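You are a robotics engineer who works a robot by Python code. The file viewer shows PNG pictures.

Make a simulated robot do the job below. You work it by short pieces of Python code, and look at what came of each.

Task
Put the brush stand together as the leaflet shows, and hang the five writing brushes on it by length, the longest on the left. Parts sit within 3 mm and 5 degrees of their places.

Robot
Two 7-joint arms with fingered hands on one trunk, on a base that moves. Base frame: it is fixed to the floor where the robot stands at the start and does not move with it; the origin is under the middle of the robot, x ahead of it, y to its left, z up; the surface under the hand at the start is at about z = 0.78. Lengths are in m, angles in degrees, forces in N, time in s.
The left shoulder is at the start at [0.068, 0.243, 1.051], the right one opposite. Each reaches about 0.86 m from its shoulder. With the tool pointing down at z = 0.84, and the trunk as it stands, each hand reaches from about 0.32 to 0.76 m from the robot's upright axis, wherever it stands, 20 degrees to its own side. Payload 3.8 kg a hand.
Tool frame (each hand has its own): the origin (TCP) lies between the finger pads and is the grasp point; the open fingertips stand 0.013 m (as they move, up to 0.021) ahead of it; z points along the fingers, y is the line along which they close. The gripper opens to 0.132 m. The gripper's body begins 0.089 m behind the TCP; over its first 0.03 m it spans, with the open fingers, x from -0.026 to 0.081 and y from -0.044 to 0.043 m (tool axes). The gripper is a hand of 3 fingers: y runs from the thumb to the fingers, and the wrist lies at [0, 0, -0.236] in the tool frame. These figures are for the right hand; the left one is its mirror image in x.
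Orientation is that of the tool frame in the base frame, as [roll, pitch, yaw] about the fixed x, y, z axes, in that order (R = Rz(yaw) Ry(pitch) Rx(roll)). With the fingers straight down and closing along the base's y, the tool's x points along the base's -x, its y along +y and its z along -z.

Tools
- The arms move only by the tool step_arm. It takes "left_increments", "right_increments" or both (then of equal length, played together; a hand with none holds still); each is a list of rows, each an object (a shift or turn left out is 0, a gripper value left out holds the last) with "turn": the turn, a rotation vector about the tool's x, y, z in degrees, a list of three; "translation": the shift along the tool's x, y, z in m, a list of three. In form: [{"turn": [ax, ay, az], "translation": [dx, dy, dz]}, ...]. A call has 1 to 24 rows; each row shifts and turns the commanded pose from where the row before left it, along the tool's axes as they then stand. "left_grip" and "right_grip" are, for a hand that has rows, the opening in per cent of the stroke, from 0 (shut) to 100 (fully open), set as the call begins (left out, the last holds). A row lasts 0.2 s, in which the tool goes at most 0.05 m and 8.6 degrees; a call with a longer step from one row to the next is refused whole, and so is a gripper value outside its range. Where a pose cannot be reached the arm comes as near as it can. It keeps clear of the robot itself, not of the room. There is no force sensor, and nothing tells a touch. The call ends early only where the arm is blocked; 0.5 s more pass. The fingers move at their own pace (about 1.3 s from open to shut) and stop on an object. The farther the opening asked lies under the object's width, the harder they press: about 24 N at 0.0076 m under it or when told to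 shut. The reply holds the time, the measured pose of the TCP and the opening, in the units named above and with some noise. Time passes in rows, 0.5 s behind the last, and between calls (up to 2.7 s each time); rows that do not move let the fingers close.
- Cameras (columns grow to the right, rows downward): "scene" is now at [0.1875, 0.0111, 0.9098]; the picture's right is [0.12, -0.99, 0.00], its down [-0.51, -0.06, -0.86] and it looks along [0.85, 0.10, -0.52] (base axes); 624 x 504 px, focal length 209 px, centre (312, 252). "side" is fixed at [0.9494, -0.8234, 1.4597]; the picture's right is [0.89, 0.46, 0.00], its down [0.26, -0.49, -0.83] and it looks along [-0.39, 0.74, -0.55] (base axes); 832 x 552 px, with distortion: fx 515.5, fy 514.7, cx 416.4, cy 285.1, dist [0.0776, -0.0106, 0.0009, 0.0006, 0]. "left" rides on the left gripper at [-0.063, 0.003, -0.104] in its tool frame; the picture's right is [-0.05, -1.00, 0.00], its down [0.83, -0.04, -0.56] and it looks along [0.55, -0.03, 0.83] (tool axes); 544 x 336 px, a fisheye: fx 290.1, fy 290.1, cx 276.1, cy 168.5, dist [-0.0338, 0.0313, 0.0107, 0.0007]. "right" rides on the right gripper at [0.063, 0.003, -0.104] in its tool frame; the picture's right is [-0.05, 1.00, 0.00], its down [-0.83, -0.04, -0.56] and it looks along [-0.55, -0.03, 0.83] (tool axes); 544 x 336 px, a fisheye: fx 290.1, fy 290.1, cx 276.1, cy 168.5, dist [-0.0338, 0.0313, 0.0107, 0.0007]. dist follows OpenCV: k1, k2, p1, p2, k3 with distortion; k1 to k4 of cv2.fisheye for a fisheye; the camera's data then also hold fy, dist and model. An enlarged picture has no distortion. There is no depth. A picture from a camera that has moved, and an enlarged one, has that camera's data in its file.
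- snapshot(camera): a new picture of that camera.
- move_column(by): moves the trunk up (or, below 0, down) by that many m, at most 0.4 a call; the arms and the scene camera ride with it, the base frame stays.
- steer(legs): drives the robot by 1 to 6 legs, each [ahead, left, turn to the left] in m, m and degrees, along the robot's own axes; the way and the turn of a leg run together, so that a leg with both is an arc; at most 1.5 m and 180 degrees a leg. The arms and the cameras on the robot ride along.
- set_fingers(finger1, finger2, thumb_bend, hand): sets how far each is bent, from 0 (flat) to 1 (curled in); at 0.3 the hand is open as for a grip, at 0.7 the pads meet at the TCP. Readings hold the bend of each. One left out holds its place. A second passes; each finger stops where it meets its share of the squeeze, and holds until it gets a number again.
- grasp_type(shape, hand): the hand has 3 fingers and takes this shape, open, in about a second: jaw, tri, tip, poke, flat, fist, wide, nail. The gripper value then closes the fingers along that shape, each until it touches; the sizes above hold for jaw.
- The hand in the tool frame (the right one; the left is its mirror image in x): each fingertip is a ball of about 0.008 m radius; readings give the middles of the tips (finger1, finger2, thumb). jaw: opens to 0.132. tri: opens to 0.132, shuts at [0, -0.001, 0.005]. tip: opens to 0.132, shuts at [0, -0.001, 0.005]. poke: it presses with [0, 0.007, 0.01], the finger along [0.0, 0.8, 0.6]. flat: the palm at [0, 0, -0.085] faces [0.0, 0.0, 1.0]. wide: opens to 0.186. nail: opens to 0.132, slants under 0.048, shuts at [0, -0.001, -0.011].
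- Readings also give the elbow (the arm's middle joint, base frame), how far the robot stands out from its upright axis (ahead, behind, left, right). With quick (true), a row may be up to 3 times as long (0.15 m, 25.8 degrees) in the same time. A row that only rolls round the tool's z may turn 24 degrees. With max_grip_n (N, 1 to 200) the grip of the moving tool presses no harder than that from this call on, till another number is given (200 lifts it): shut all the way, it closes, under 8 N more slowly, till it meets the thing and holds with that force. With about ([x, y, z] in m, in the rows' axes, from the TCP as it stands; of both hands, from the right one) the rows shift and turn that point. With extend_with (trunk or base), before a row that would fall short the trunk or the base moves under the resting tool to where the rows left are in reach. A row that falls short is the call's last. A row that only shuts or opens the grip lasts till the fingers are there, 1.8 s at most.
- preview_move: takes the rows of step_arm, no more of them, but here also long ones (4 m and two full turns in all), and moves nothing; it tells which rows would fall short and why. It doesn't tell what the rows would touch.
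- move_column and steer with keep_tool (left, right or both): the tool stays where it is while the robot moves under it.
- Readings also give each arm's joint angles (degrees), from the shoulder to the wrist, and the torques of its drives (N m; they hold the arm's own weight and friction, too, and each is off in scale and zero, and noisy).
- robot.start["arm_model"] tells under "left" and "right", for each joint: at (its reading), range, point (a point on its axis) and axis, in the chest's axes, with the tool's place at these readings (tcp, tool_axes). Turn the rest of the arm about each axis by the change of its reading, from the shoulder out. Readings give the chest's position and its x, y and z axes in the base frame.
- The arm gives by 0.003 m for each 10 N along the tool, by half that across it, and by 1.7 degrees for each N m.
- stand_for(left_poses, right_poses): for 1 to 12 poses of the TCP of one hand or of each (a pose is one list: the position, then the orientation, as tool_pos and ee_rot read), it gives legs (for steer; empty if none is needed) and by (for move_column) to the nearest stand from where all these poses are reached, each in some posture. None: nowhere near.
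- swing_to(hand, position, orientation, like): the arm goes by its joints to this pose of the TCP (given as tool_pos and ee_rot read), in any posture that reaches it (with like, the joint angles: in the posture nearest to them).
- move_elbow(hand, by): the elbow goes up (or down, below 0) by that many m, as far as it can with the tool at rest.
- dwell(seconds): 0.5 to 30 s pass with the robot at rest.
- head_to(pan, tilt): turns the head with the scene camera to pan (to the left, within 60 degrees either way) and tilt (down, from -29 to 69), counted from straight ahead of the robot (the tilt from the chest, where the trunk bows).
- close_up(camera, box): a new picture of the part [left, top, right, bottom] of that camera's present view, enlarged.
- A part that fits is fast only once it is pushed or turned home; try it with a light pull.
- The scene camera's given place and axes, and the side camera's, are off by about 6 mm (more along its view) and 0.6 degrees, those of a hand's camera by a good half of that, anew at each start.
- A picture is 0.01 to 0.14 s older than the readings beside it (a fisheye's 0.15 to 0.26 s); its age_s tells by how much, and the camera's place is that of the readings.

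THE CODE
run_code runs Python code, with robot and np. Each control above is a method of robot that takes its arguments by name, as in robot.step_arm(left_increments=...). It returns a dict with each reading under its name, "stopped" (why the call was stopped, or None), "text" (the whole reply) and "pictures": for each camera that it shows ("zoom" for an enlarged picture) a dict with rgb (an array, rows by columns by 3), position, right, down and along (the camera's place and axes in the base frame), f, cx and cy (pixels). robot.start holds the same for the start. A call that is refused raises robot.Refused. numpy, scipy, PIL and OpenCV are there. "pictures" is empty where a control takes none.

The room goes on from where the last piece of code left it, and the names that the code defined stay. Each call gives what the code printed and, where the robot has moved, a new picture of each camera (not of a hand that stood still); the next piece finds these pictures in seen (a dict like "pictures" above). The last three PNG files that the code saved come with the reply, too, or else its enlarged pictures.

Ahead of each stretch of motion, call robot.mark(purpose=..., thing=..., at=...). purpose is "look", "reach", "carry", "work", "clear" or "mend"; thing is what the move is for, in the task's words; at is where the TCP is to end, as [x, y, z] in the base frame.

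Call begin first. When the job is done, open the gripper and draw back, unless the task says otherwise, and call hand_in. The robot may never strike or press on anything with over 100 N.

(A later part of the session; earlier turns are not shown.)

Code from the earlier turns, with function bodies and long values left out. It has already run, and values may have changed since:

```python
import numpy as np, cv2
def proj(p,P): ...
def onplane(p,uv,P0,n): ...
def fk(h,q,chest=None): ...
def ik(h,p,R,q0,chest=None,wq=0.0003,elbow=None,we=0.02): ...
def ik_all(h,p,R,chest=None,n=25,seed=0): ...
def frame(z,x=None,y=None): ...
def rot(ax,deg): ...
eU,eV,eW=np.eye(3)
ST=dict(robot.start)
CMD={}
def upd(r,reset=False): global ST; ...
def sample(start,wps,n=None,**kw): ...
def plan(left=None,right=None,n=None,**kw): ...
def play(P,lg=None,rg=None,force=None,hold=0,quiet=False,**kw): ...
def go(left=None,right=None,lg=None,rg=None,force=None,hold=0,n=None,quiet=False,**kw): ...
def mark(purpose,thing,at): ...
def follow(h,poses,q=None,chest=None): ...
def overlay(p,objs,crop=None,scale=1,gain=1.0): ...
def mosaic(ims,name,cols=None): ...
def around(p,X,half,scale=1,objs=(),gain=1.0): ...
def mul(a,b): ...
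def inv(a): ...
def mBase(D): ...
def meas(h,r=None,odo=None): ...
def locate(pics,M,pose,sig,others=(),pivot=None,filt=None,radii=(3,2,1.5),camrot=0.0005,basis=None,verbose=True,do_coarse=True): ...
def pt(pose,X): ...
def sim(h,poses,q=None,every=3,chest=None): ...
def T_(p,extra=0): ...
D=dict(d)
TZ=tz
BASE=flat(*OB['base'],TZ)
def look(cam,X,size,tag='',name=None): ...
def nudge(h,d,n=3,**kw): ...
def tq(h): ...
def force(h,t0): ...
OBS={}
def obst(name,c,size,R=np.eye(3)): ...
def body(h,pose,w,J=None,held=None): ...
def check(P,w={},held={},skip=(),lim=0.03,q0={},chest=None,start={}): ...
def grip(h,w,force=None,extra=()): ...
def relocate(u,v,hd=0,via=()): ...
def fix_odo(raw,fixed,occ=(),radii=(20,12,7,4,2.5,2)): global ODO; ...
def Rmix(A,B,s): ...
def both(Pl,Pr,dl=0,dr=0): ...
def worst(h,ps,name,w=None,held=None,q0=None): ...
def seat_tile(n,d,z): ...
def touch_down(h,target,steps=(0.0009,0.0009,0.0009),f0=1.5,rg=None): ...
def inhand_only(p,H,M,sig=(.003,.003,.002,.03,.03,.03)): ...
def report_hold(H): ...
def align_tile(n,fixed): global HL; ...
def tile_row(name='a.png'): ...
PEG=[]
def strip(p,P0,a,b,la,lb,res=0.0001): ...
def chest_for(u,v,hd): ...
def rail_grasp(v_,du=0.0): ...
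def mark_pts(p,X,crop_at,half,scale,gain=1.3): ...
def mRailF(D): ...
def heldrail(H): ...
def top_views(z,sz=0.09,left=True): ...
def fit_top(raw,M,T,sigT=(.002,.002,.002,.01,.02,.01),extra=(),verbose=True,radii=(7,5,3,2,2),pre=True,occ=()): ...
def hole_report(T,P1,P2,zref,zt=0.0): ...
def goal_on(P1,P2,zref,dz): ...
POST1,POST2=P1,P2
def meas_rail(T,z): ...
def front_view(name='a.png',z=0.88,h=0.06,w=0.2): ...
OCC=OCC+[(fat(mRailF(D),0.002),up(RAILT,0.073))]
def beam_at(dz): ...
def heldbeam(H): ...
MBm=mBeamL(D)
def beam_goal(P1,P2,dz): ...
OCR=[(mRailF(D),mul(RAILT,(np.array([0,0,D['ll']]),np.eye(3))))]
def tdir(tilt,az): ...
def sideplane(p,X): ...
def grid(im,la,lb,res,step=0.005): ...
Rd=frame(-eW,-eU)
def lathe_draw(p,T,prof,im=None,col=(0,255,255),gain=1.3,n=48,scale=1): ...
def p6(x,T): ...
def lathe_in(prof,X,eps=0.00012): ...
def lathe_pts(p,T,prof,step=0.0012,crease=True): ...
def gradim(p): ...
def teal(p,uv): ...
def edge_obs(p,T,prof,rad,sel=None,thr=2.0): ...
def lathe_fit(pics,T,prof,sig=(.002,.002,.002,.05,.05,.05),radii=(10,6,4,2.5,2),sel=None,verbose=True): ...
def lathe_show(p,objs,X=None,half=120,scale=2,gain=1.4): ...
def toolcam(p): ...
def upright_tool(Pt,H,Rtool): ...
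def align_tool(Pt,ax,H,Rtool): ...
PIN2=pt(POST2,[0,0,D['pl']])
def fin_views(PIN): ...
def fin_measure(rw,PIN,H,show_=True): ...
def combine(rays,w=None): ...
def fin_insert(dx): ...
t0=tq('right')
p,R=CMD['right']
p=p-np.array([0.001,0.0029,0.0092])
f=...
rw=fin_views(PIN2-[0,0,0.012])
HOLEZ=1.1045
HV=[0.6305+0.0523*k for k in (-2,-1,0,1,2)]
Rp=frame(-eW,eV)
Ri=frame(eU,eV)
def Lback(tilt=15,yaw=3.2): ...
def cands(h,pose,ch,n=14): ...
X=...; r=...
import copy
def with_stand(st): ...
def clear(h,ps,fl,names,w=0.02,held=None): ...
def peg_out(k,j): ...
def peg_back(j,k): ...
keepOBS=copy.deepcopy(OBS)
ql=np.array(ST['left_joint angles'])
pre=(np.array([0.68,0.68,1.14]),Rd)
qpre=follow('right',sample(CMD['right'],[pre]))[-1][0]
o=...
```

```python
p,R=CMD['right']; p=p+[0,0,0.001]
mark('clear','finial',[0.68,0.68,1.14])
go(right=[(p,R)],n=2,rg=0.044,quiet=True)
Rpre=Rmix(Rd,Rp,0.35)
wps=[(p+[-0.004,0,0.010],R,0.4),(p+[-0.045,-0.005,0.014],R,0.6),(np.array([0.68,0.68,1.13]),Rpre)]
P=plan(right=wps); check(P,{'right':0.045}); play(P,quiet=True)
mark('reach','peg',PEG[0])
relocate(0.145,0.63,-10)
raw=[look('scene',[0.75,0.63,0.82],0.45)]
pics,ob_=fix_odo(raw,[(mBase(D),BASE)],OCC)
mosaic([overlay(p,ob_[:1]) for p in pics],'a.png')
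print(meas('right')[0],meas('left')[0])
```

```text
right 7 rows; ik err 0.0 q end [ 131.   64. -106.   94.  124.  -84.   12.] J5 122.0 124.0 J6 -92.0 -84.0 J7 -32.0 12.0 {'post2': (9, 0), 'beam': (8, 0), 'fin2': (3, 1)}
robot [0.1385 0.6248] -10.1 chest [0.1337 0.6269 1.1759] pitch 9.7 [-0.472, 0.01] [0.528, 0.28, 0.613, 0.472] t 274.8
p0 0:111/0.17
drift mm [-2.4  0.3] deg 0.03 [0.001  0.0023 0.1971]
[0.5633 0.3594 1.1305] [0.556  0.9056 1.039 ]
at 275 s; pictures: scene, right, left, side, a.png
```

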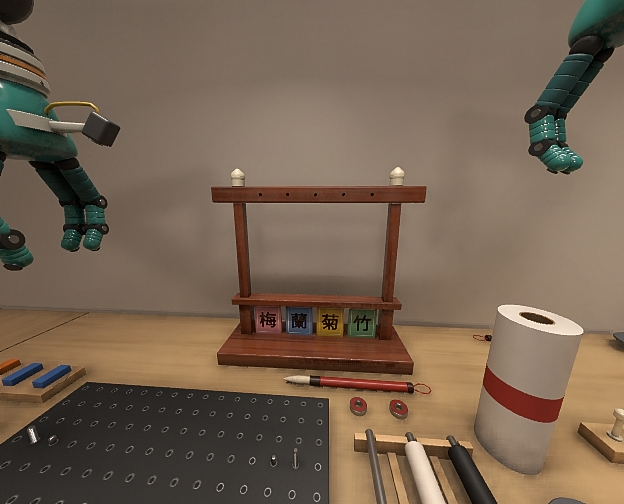

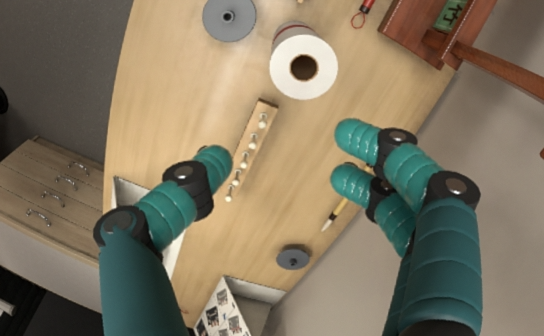

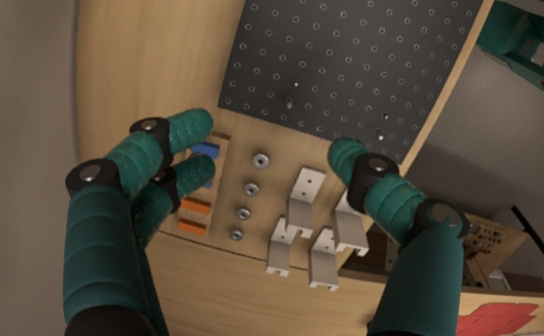

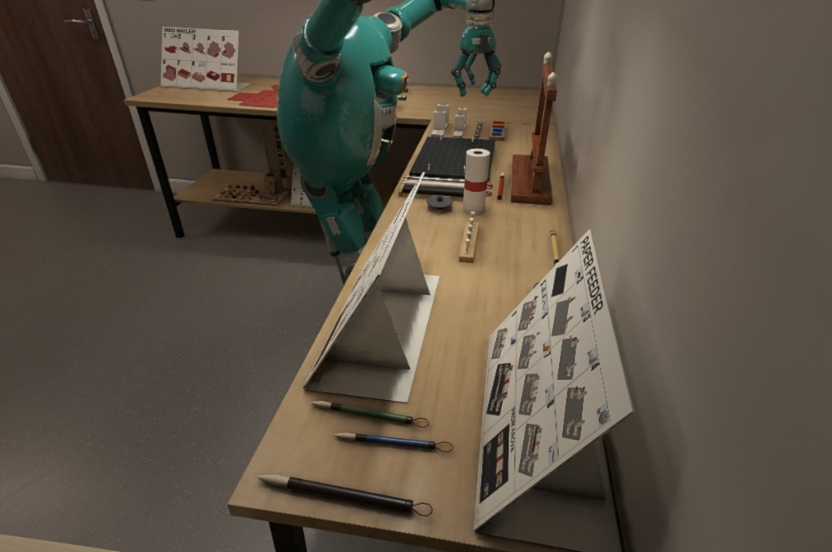

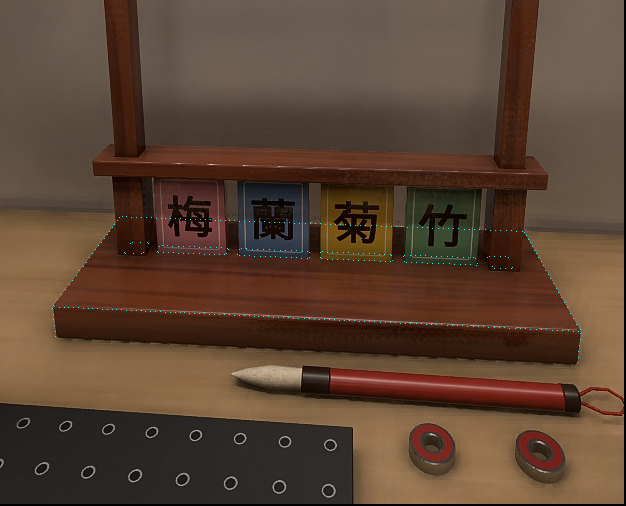

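```python
rawB=[look('scene',[0.754,0.63,1.105],0.22),look('scene',[0.754,0.78,1.105],0.14),look('scene',[0.754,0.48,1.105],0.14),look('side',[0.766,0.6,1.105],0.14)]
(BT,P1,P2),pics,ob_=fit_top(rawB,MBm,beam_goal(POST1,POST2,-0.042),sigT=(.002,.002,.001,.01,.01,.01),occ=OCR,pre=False,radii=(12,7,4,2,2))
print(BT[0],BT[1].round(4)); print([pt(BT,[0,k*D['gp'],D['et']]).round(4) for k in range(-2,3)])
sideref=rawB[3]; scref=rawB[0]
mosaic([overlay(p,ob_[:1]) for p in (pics[0],pics[3])],'a.png')
RL=Lback()
Lw=[(np.array([0.60,0.84,1.16]),Rmix(CMD['left'][1],RL,0.35)),(np.array([0.71,0.66,1.205]),Rmix(CMD['left'][1],RL,0.92)),(np.array([0.80,0.631,1.175]),RL,0.7),(np.array([0.806,0.631,1.108]),RL,0.4)]
Rw=[(PEG[0]+[0,0.0,0.15],Rp),(PEG[0]+[0,0,0.035],Rp,0.6)]
Pl=plan(left=Lw)['left']; Pr=plan(right=Rw)['right']; P=both(Pl,Pr)
check(P,{'left':0.186,'right':0.03}); q=sim('left',Pl,every=3)
```

```text
p0 0:185/0.34 | p1 0:114/0.29 2:89/0.36 | p2 0:107/0.32 1:83/0.18 | p3 0:143/0.37 1:70/0.57 2:76/0.42
[0.7768 0.6311 1.1022] [[-0.0101 -0.0004 -0.9999]
 [-0.0009  1.     -0.0004]
 [ 0.9999  0.0009 -0.0101]]
[array([0.7531, 0.5265, 1.1019]), array([0.7531, 0.5788, 1.102 ]), array([0.753 , 0.6311, 1.102 ]), array([0.753 , 0.6834, 1.1021]), array([0.753 , 0.7357, 1.1021])]
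left 19 rows; ik err 0.0 q end [108.  33. -68.  47.  82. -94. -40.] J5 82.0 106.0 J6 -110.0 -90.0 J7 -43.0 67.0 {'beam': (6, 18)}
right 19 rows; ik err 0.0 q end [ 107.   63. -120.   89.  112.  -55.   25.] J5 112.0 123.0 J6 -82.0 -55.0 J7 13.0 25.0 {'roll': (25, 9), 'pegs': (19, 9)}
l [0.561 0.898 1.053] [ 85.  98. -61. 123. 105. -90.  67.] 0.0 0.0 elb [0.36 1.13 1.27]
l [0.591 0.853 1.133] [  97.   85.  -57.  113.  106. -104.   49.] 0.0 0.0 elb [0.42 1.09 1.28]
l [0.632 0.788 1.173] [ 104.   71.  -58.  101.  101. -110.   28.] 0.0 0.0 elb [0.47 1.02 1.29]
l [0.677 0.713 1.192] [ 109.   57.  -61.   86.   94. -110.    3.] 0.0 0.0 elb [0.5  0.95 1.3 ]
l [0.742 0.65  1.194] [ 114.   42.  -64.   63.   87. -105.  -26.] 0.0 0.0 elb [0.52 0.87 1.31]
l [0.802 0.631 1.153] [113.  32. -68.  42.  83. -97. -43.] 0.0 0.0 elb [0.52 0.81 1.29]
l [0.806 0.631 1.108] [108.  33. -68.  47.  82. -94. -40.] 0.0 0.0 elb [0.53 0.82 1.27]
at 275 s; pictures: a.png
```

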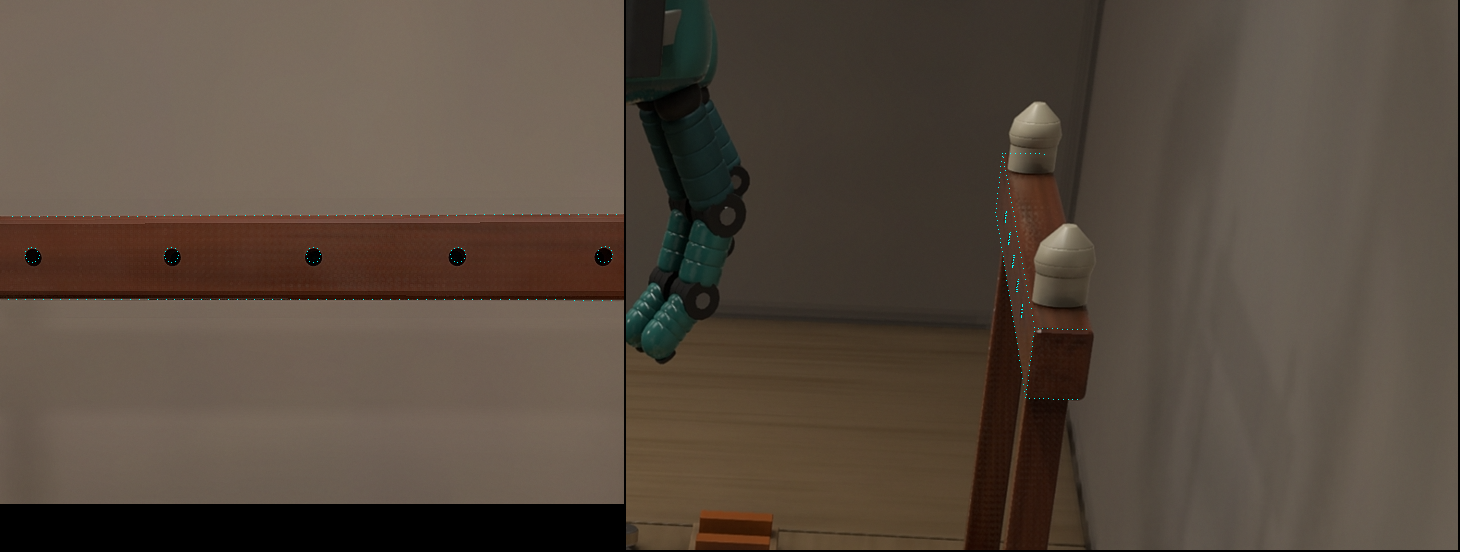

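```python
RL=Lback(11); RL2=Lback(22)
LB=np.array([0.7965,0.631,1.099])
Lw=[(np.array([0.60,0.82,1.11]),Rmix(CMD['left'][1],RL2,0.4)),(np.array([0.69,0.665,1.15]),Rmix(CMD['left'][1],RL2,0.93)),(np.array([0.755,0.631,1.155]),Lback(17)),(np.array([0.798,0.631,1.14]),RL,0.6),(LB+[0.007,0,0],RL,0.4)]
Pl=plan(left=Lw)['left']; P=both(Pl,Pr)
check(P,{'left':0.186,'right':0.03}); q=sim('left',Pl,every=3)
print(worst('left',Pl,'beam',0.186)[-9:]); print(worst('left',Pl,'fin2',0.186)[-12:])
```

```text
left 19 rows; ik err 0.0 q end [108.  31. -68.  40.  84. -96. -44.] J5 84.0 104.0 J6 -104.0 -89.0 J7 -46.0 68.0 {'beam': (1, 18), 'fin1': (26, 14), 'fin2': (27, 14)}
right 19 rows; ik err 0.0 q end [ 107.   63. -120.   89.  112.  -55.   25.] J5 112.0 123.0 J6 -82.0 -55.0 J7 13.0 25.0 {'roll': (25, 9), 'pegs': (19, 9)}
l [0.56  0.898 1.046] [ 85.  98. -62. 124. 104. -89.  68.] 0.0 0.0 elb [0.36 1.13 1.27]
l [0.585 0.85  1.085] [ 92.  86. -60. 120. 101. -98.  54.] 0.0 0.0 elb [0.42 1.09 1.27]
l [0.615 0.795 1.116] [  99.   75.  -60.  113.   97. -103.   37.] 0.0 0.0 elb [0.46 1.04 1.28]
l [0.652 0.73  1.133] [ 103.   63.  -62.  104.   91. -104.   17.] 0.0 0.0 elb [0.5  0.99 1.28]
l [0.699 0.662 1.15 ] [ 108.   51.  -64.   90.   85. -101.   -9.] 0.0 0.0 elb [0.52 0.92 1.29]
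l [0.791 0.631 1.141] [112.  32. -67.  43.  85. -99. -43.] 0.0 0.0 elb [0.52 0.81 1.28]
l [0.804 0.631 1.099] [108.  31. -68.  40.  84. -96. -44.] 0.0 0.0 elb [0.53 0.81 1.26]
[(34, (np.float64(0.01), np.float64(0.1), np.float64(0.0))), (36, (np.float64(0.01), np.float64(0.1), np.float64(0.01))), (32, (np.float64(0.01), np.float64(0.1), np.float64(0.01))), (23, (np.float64(-0.01), np.float64(0.1), np.float64(0.0))), (14, (np.float64(-0.01), np.float64(0.1), np.float64(0.0))), (8, (np.float64(-0.01), np.float64(0.1), np.float64(0.0))), (8, (np.float64(-0.01), np.float64(0.1), np.float64(0.0))), (5, (np.float64(-0.01), np.float64(0.09), np.float64(-0.03))), (2, (np.float64(-0.01), np.float64(0.09), np.float64(-0.03)))]
[(60, (np.float64(0.01), np.float64(0.1), np.float64(0.01))), (85, (np.float64(0.01), np.float64(0.1), np.float64(0.01))), (111, (np.float64(0.01), np.float64(0.09), np.float64(-0.03))), (119, (np.float64(-0.0), np.float64(-0.1), np.float64(0.0))), (94, (np.float64(-0.0), np.float64(-0.1), np.float64(0.01))), (61, (np.float64(-0.0), np.float64(-0.1), np.float64(0.0))), (27, (np.float64(0.0), np.float64(-0.1), np.float64(0.0))), (27, (np.float64(-0.0), np.float64(-0.1), np.float64(0.0))), (28, (np.float64(-0.0), np.float64(-0.1), np.float64(0.01))), (31, (np.float64(0.0), np.float64(-0.1), np.float64(0.0))), (35, (np.float64(0.0), np.float64(-0.1), np.float64(0.0))), (36, (np.float64(0.0), np.float64(-0.09), np.float64(-0.03)))]
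at 275 s; pictures: none, as the robot has not moved
```

```python
Lw[3]=(np.array([0.803,0.631,1.14]),RL,0.6); Lw[4]=(LB+[0.011,0,0],RL,0.4)
mark('reach','beam',LB)
r=upd(robot.grasp_type(shape='wide',hand='left')); print(ST['left_fingertips'],ST['left_gripper_width'])
Pl=plan(left=Lw)['left']; Pr=plan(right=Rw)['right']; P=both(Pl,Pr)
play(P,rg=0.03,hold=1)
sv=look('side',[0.775,0.6,1.13],0.16); lv=look('left',[0.77,0.631,1.11],0.25); rp=look('right',PEG[0]-[0,0,0.015],0.07)
mosaic([sv['rgb'],rp['rgb']],'a.png')
```

```text
[[-0.0117, 0.1005, -0.0116], [0.0127, 0.1003, -0.0104], [-0.0003, -0.0988, -0.0122]] 0.1841
left p [0.8061 0.6318 1.0978] err mm [-1.4  0.8 -1.2] deg [ 0.1   0.01 -0.06] w 0.1848 q [108  30 -68  39  84 -96 -45] elb [0.53 0.8  1.26]
right p [0.5824 0.24   0.8734] err mm [-3.5 -0.1  1.2] deg [-0.2  -0.2   0.03] w 0.031 q [ 107   64 -120   90  111  -55   26] elb [0.34 0.15 1.27]
at 280 s; pictures: scene, right, left, side, a.png
```

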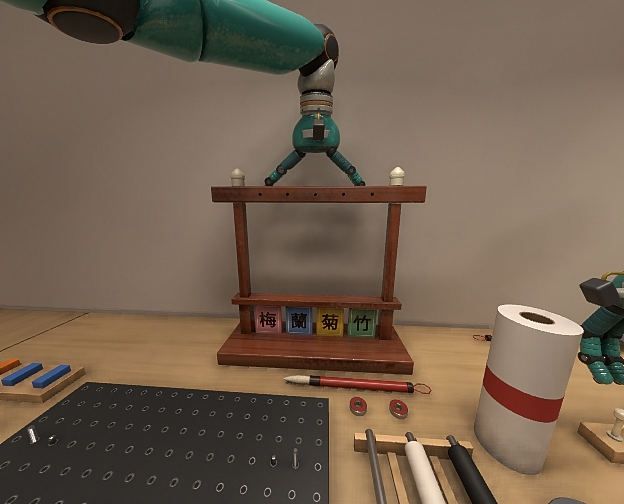

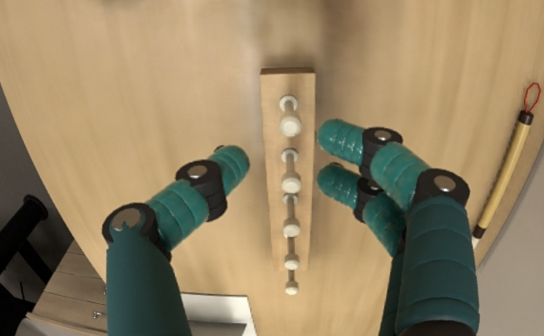

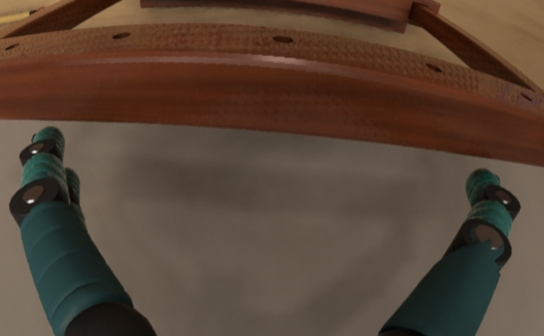

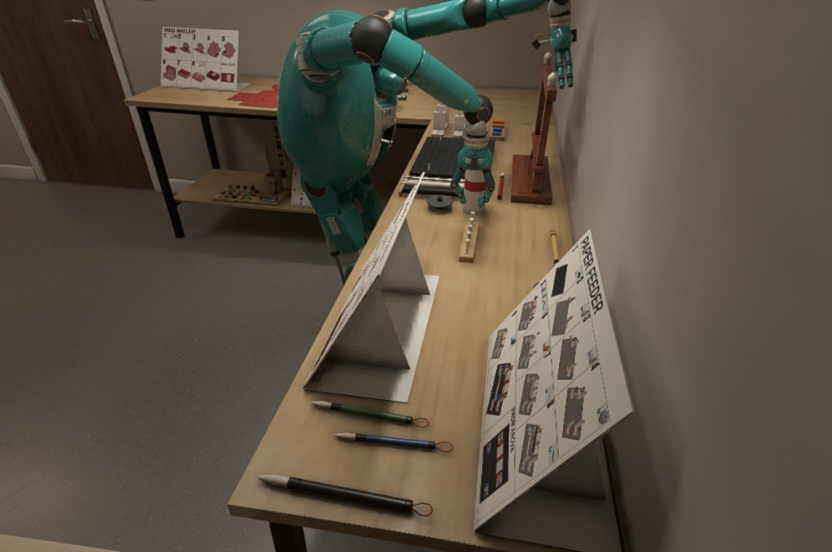

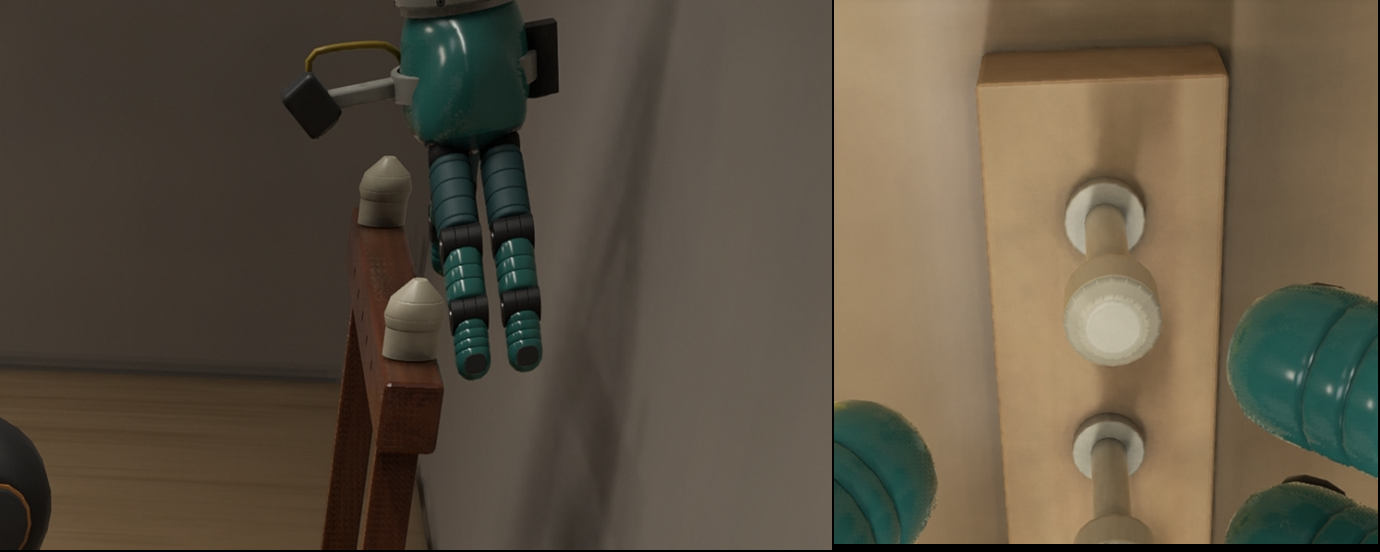

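```python
L=meas('left'); tips=[pt(L,t) for t in ST['left_fingertips']]; print(np.round(tips,4))
q=T_(sv); im=np.clip(sv['rgb']*1.7,0,255).astype(np.uint8)
for t in tips:
    for a in np.linspace(0,2*np.pi,24):
        x,y=proj(q,t+0.008*np.array([np.cos(a),0,np.sin(a)])).round().astype(int); im[y,x]=(255,255,0)
for v in np.arange(0.432,0.83,0.01):
    x,y=proj(q,pt(BT,[D['eh']/2,v-0.6311,0])).round().astype(int); im[y,x]=(0,255,255)
for z in np.linspace(-1,1,12):
    x,y=proj(q,pt(BT,[z*D['eh']/2,-D['el']/2,0])).round().astype(int); im[y,x]=(0,255,255)
ql_=T_(lv)
# beam in the left camera
BL=locate([ql_],MBm,BT,(.002,.002,.002,.003,.003,.003),verbose=True); print(BL[0]-BT[0])
PP=[(0.006,0.0),(0.006,0.0027),(0.0029,0.0027),(0.0029,0.0302),(0.0061,0.0305),(0.0061,0.0366),(0.0036,0.0390)]
qt=toolcam(rp); H0=mul(inv(meas('right')),(np.array([PEG[0][0],PEG[0][1],TZ+0.016]),np.eye(3)))
X=onplane(qt,[1112-834,325],pt(H0,[0,0,0.039]),np.array([0,0,1.])); H0=(H0[0]+X-pt(H0,[0,0,0.039]),H0[1])
Hp=lathe_fit([qt],H0,PP,sig=(.002,.002,.002,.03,.03,.001),radii=(12,6,4,2)); Tp=mul(CMD['right'],Hp); print(Tp[0],Tp[1][:,2],pt(Tp,[0,0,0.039]))
mosaic([cv2.resize(im[150:470,330:570],None,fx=2,fy=2,interpolation=cv2.INTER_CUBIC),lathe_show(qt,[(Hp,PP)],pt(Hp,[0,0,0.022]),120,3)],'a.png')
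```

```text
[[0.798  0.529  1.1082]
 [0.8212 0.5308 1.1115]
 [0.7977 0.7322 1.1132]]
p0 0:173/0.47
  sd mm [0.16 0.37 0.49] deg [0.16 0.17 0.07]
[ 0.0004 -0.0017  0.0026]
[(146, 0.55)] sd [0.22 0.04 0.59 0.09 0.14]
[0.5906 0.2415 0.7945] [ 0.0001 -0.0013  1.    ] [0.5906 0.2415 0.8335]
at 280 s; pictures: a.png
```

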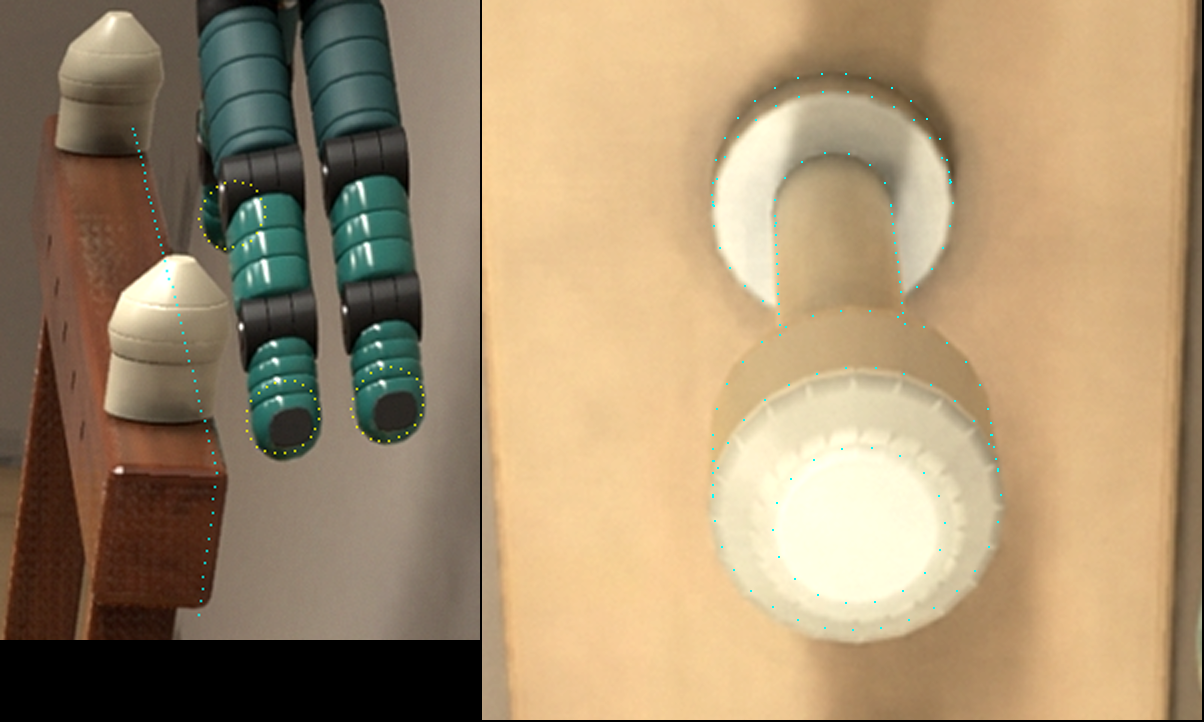

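```python
gP=np.array([0.5906-0.0027,0.2407,0.833])
mark('reach','peg',gP)
pl,Rl=CMD['left']
go(left=[(pl+[-0.0097,0,0],Rl,0.1)],right=[(gP+[0,0,0.018],Rp,0.5),(gP,Rp,0.25)],rg=0.024,quiet=True)
grip('right',0.0,force=8,extra=[0,0]); print(ST['right_fingertips'])
def peg_inhand(H0,prof,sig=(.002,.002,.001,.06,.06,.001),sel=None):
    rp=look('right',pt(meas('right'),[0,0.002,0.022]),0.075); qt=toolcam(rp)
    H=lathe_fit([qt],H0,prof,sig=sig,radii=(14,8,5,3,2),sel=sel); print('in hand',(H[0]*1000).round(2),'tilt deg',np.degrees(H[1][:2,2]).round(2)); return H,qt
HP0=(np.array([0.001,0.0027,0.0385]),np.diag([1.,-1,-1]))
HP,qt=peg_inhand(HP0,PP)
sv2=look('side',[0.775,0.6,1.13],0.16)
mosaic([lathe_show(qt,[(HP,PP)],pt(HP,[0,0,0.02]),150,2),cv2.resize(np.clip(sv2['rgb']*1.7,0,255).astype(np.uint8)[150:470,330:570],None,fx=2,fy=2,interpolation=cv2.INTER_CUBIC)],'a.png')
def shift(a,b,box):
    f=lambda p:cv2.cvtColor(p['rgb'],cv2.COLOR_RGB2GRAY).astype(np.float32)[box[1]:box[3],box[0]:box[2]]
    W=np.eye(2,3,dtype=np.float32); cv2.findTransformECC(f(a),f(b),W,cv2.MOTION_TRANSLATION); return W[:,2]
print('right end px',shift(sv,sv2,(365,365,425,460)),'left finial px',shift(sv,sv2,(345,150,405,235)))
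```

```text
right p [0.5865 0.2411 0.8321] err mm [-1.4  0.4 -0.9] deg [-0.2  -0.2   0.03] w 0.0018 q [ 103   60 -121   86  110  -51   26] elb [0.36 0.16 1.25]
[[0.0116, 0.0063, 0.0041], [-0.0116, 0.0061, 0.0039], [0.0, -0.007, 0.0031]]
[(43, 0.47)] sd [0.4  0.08 0.82 0.25 0.29]
in hand [-1.23  1.61 37.93] tilt deg [7.78 1.69]
right end px [-0.2557 -0.053 ] left finial px [-0.1347 -0.0249]
at 283 s; pictures: scene, right, left, side, a.png
```

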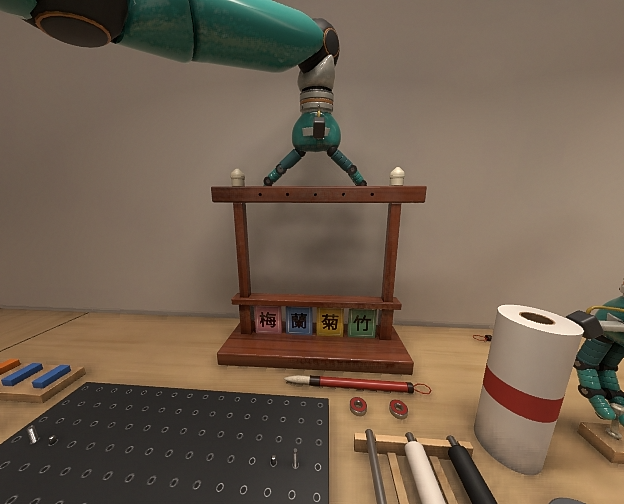

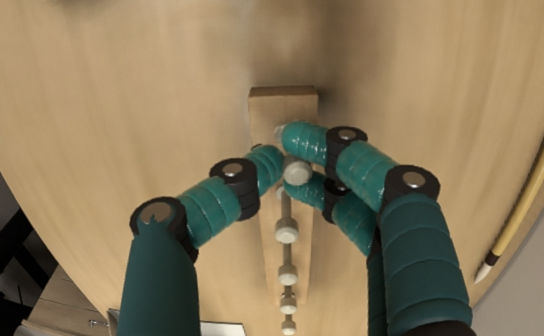

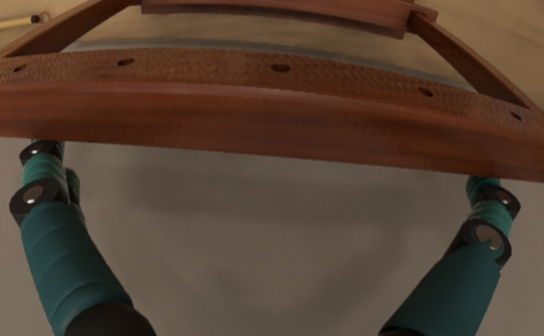

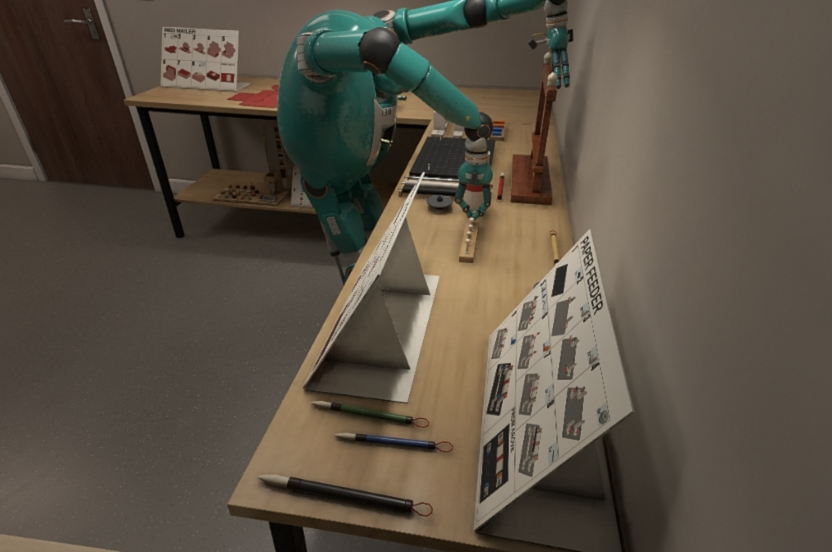

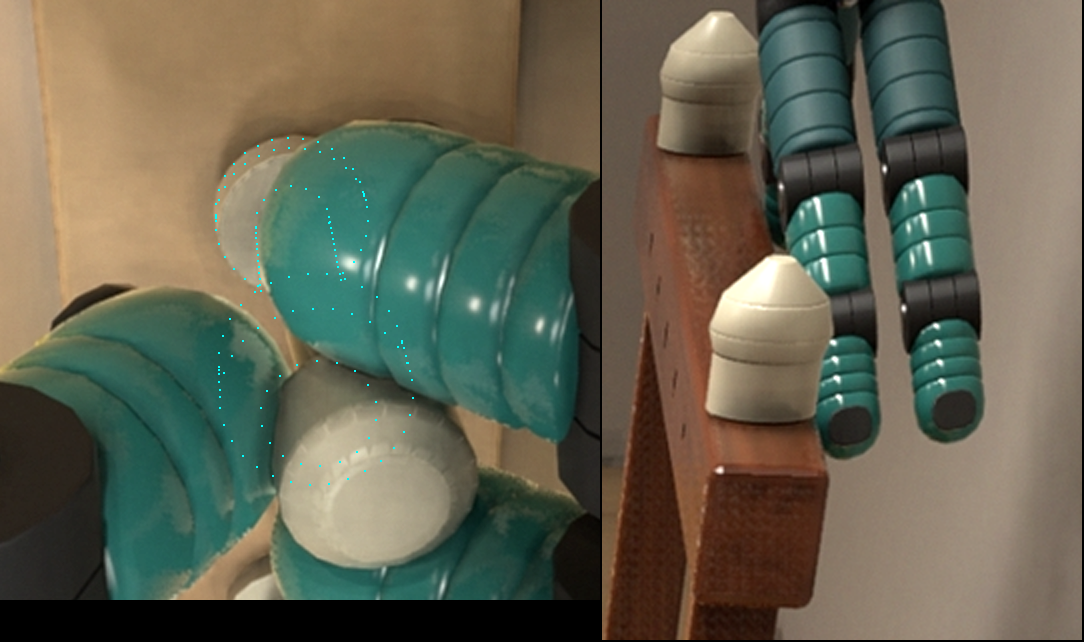

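```python
s2=look('side',[0.588,0.24,0.825],0.06); sc=look('scene',[0.588,0.24,0.82],0.09)
c=proj(qt,pt(HP,[0,0,0.02])); top=np.array([int(c[0]-150)+388/2,int(c[1]-150)+500/2])
for z in (-0.006,-0.003,0,0.003): print(onplane(qt,top,np.array([0,0,z]),np.array([0,0,1.])))
X=onplane(qt,top,np.array([0,0,-0.001]),np.array([0,0,1.])); b=np.array([0,0.001,0.038]); a=(X-b)/np.linalg.norm(X-b)
H0=(X-a*0.039,frame(a,np.array([1.,0,0]))); HP=lathe_fit([qt],H0,PP,sig=(.002,.002,.003,.06,.06,.001),radii=(10,6,4,2)); print(HP[0],HP[1][:,2],pt(HP,[0,0,0.039]))
mosaic([lathe_show(qt,[(HP,PP)],pt(HP,[0,0,0.02]),150,2),around(T_(s2),np.array([0.588,0.24,0.822]),100,3,(),1.5),sc['rgb']],'a.png',cols=3)
```

```text
[ 0.001   0.0068 -0.006 ]
[-0.0011  0.007  -0.003 ]
[-0.0032  0.0071  0.    ]
[-0.0054  0.0073  0.003 ]
[(67, 0.41)] sd [0.52 0.08 1.08 0.23 0.28]
[0.0011 0.0016 0.0339] [-0.0313  0.1321 -0.9907] [-0.0002  0.0068 -0.0047]
at 283 s; pictures: a.png
```

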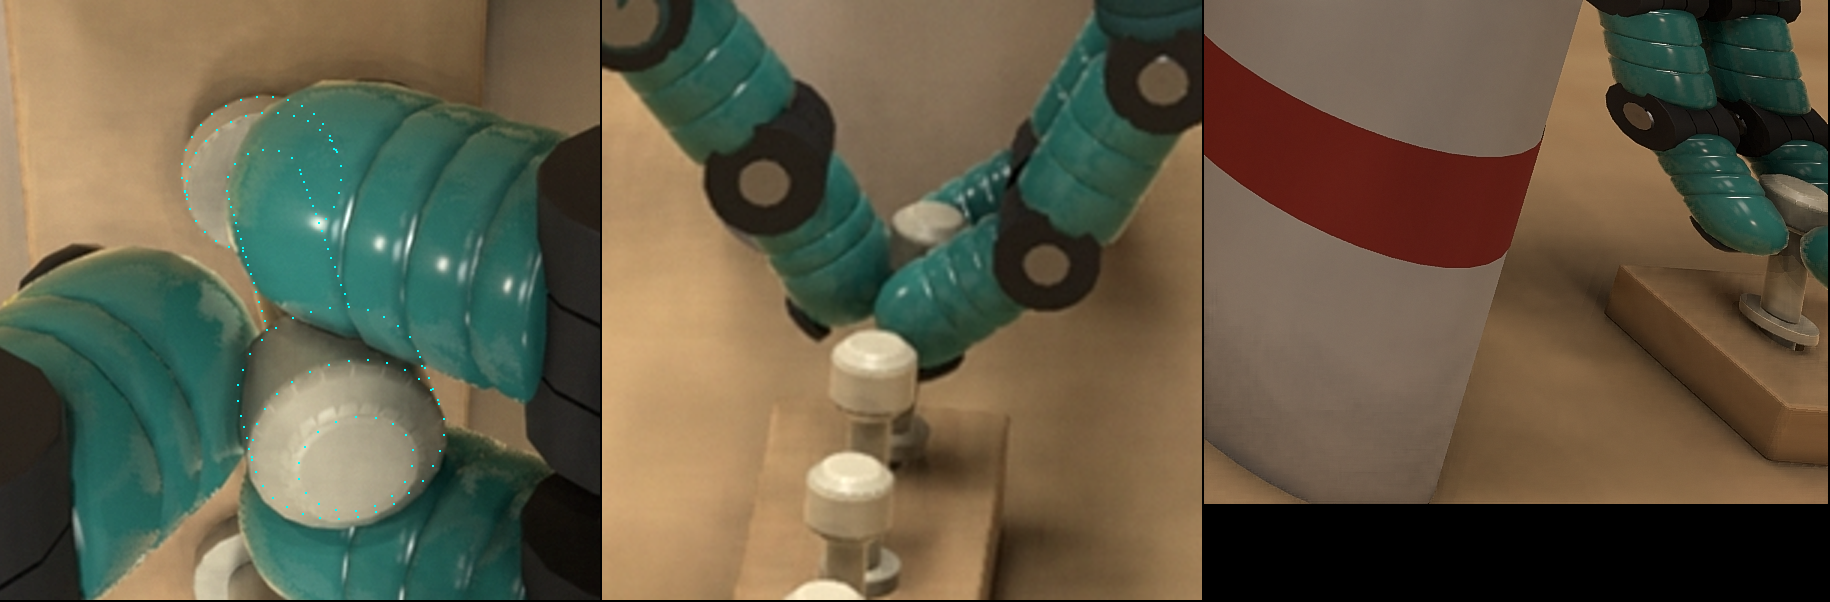

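```python
mark('mend','peg',gP)
grip('right',0.018,extra=[0])
HP,qt=peg_inhand(HP0,PP)
s2=look('side',[0.588,0.24,0.825],0.06); sc=look('scene',[0.588,0.24,0.82],0.09)
mosaic([lathe_show(qt,[(HP,PP)],pt(HP,[0,0,0.02]),150,2),around(T_(s2),np.array([0.588,0.24,0.822]),100,3,(),1.5),sc['rgb'][100:,400:]],'a.png',cols=3); print(ST['right_fingertips'])
```

```text
right p [0.5866 0.2412 0.8322] err mm [-1.3  0.5 -0.8] deg [-0.2  -0.2   0.03] w 0.0204 q [ 103   60 -121   86  110  -51   26] elb [0.36 0.16 1.25]
[(23, 0.27)] sd [0.52 0.12 0.88 0.26 0.73]
in hand [-0.07  1.58 38.32] tilt deg [-3.1  -0.07]
[[0.012, 0.0181, 0.0052], [-0.0129, 0.0192, 0.0049], [-0.0002, -0.0181, 0.0042]]
at 285 s; pictures: scene, right, side, a.png
```

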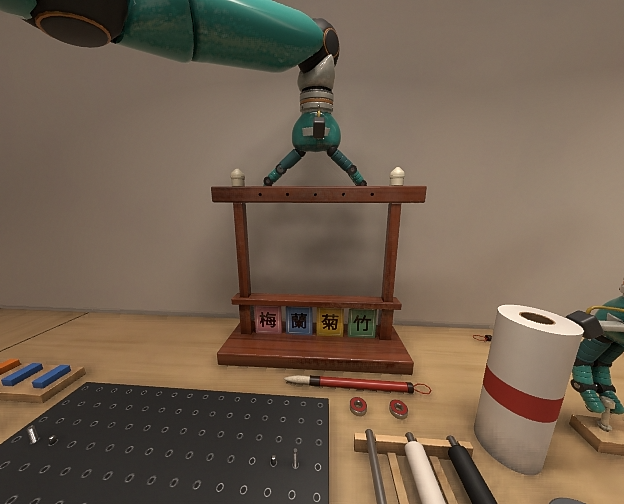

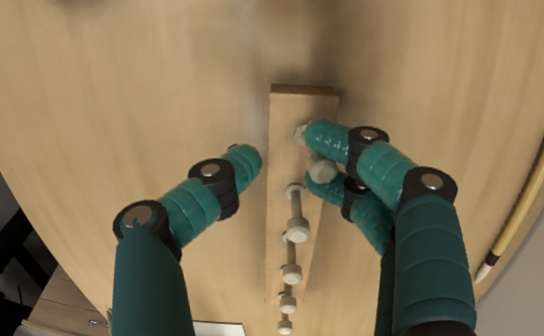

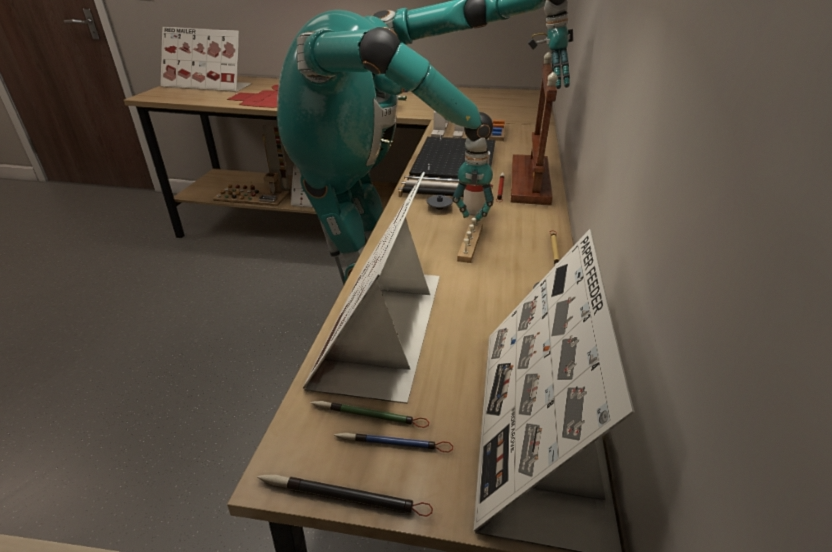

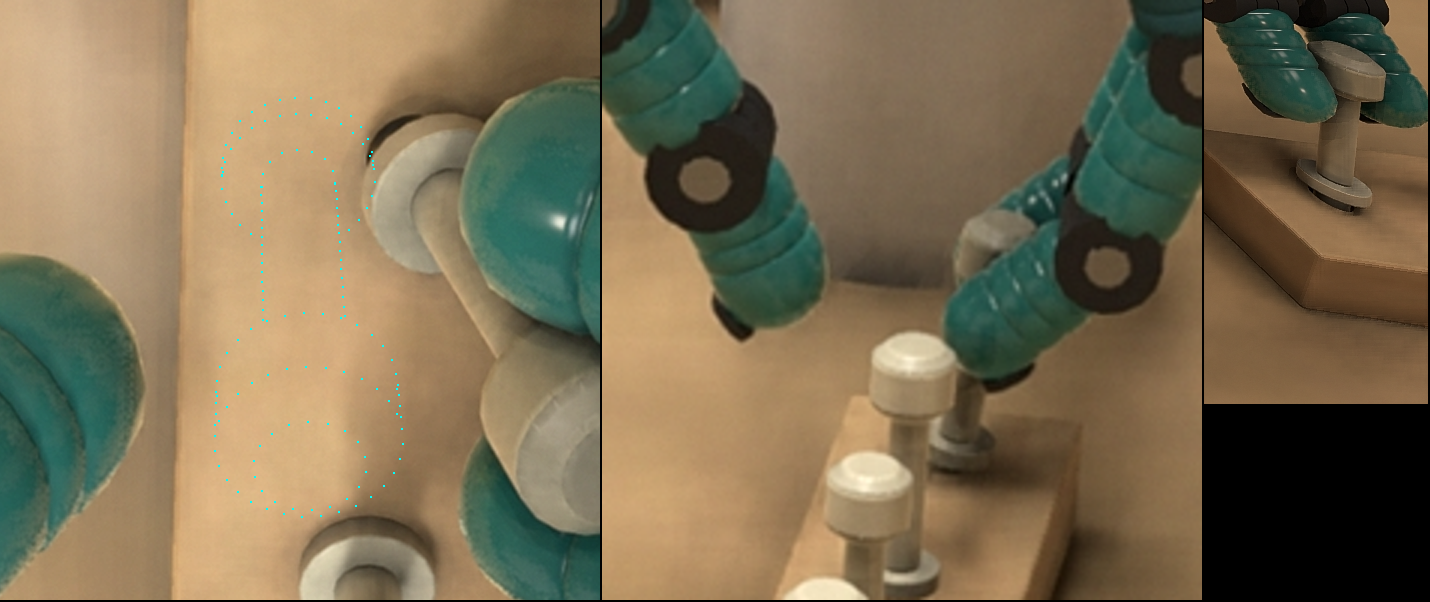

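```python
t0=tq('right'); p,R=CMD['right']
go(right=[(p+[-0.0065,0,-0.0015],R,0.1),(p+[-0.0075,0,-0.0065],R,0.1)],blend=0.1,quiet=True); print(force('right',t0))
rp=look('right',pt(meas('right'),[0,0.012,0.018]),0.075); s2=look('side',[0.595,0.24,0.825],0.06); sc=look('scene',[0.588,0.24,0.82],0.09)
mosaic([rp['rgb'],around(T_(s2),np.array([0.592,0.24,0.822]),100,3,(),1.5),sc['rgb'][100:,400:]],'a.png',cols=3)
```

```text
[-0.4  0.1  1. ]
at 286 s; pictures: scene, right, side, a.png
```

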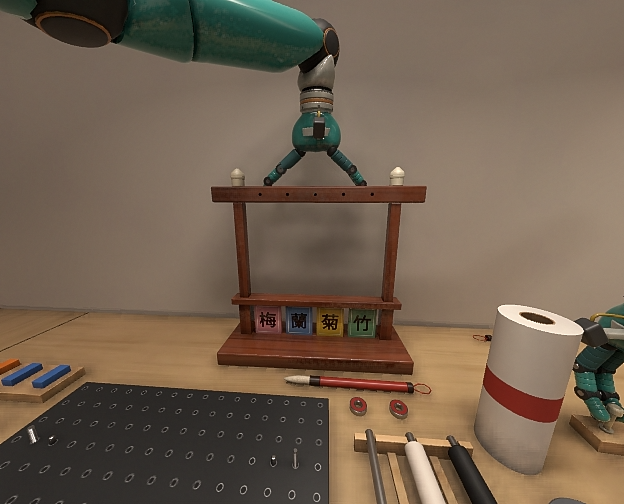

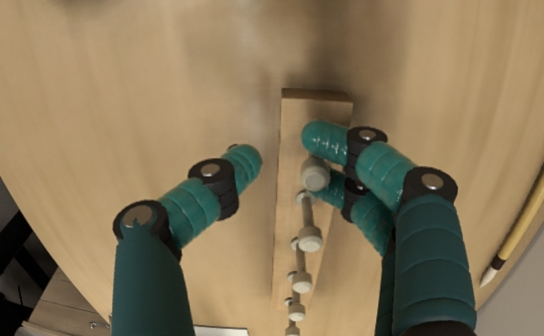

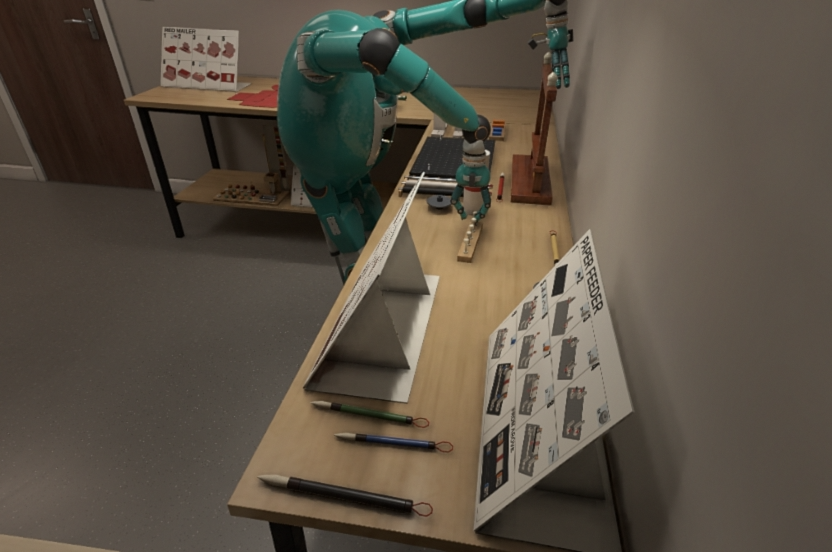

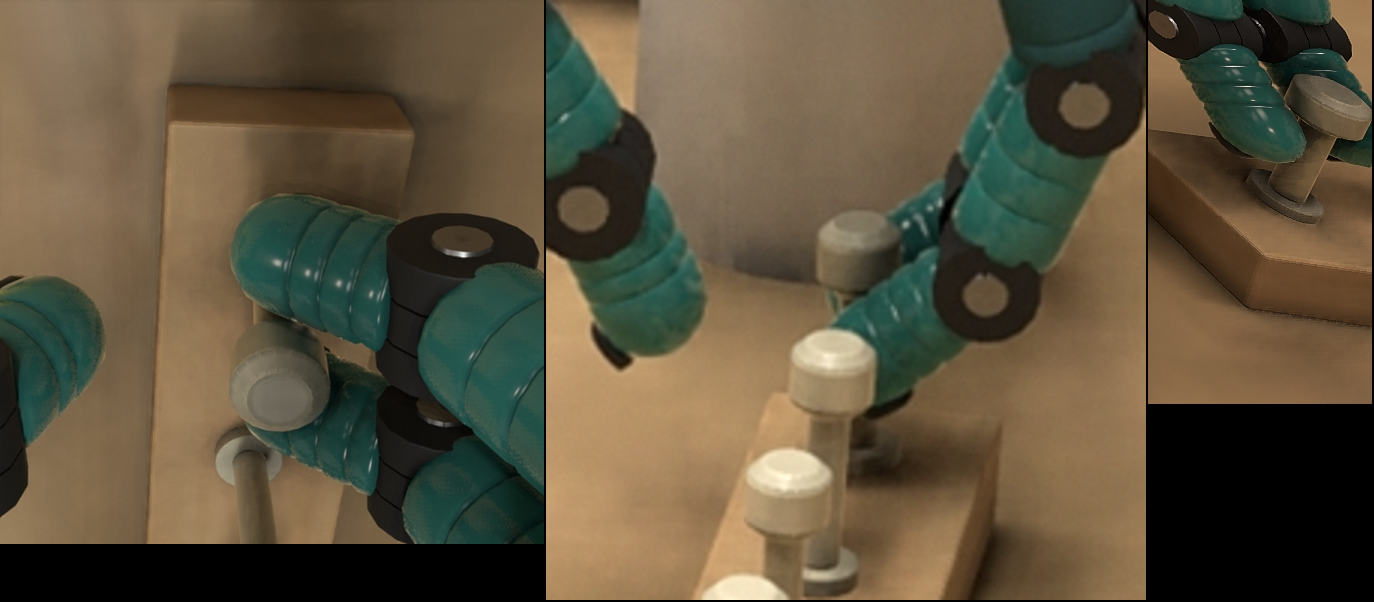

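```python
p,R=CMD['right']
go(right=[(p+[0.0155,0,0],R,0.15),(p+[0.016,0.004,0.0065],R,0.15)],rg=0.026,blend=0.1,quiet=True)
HP,qt=peg_inhand((np.array([-0.004,0.001,0.0385]),np.diag([1.,-1,-1])),PP); print(pt(HP,[0,0,0.0335]),ST['right_fingertips'])
s2=look('side',[0.595,0.24,0.825],0.06)
mosaic([lathe_show(qt,[(HP,PP)],pt(HP,[0,0,0.02]),150,2),around(T_(s2),np.array([0.595,0.24,0.822]),100,3,(),1.5)],'a.png',cols=3)
```

```text
[(158, 0.45)] sd [0.19 0.04 0.38 0.09 0.15]
in hand [-2.    0.27 36.38] tilt deg [-0.41  0.1 ]
[-0.0022  0.0003  0.0029] [[0.0121, 0.0207, 0.0049], [-0.0124, 0.0204, 0.0051], [-0.0002, -0.0215, 0.003]]
at 288 s; pictures: scene, right, side, a.png
```

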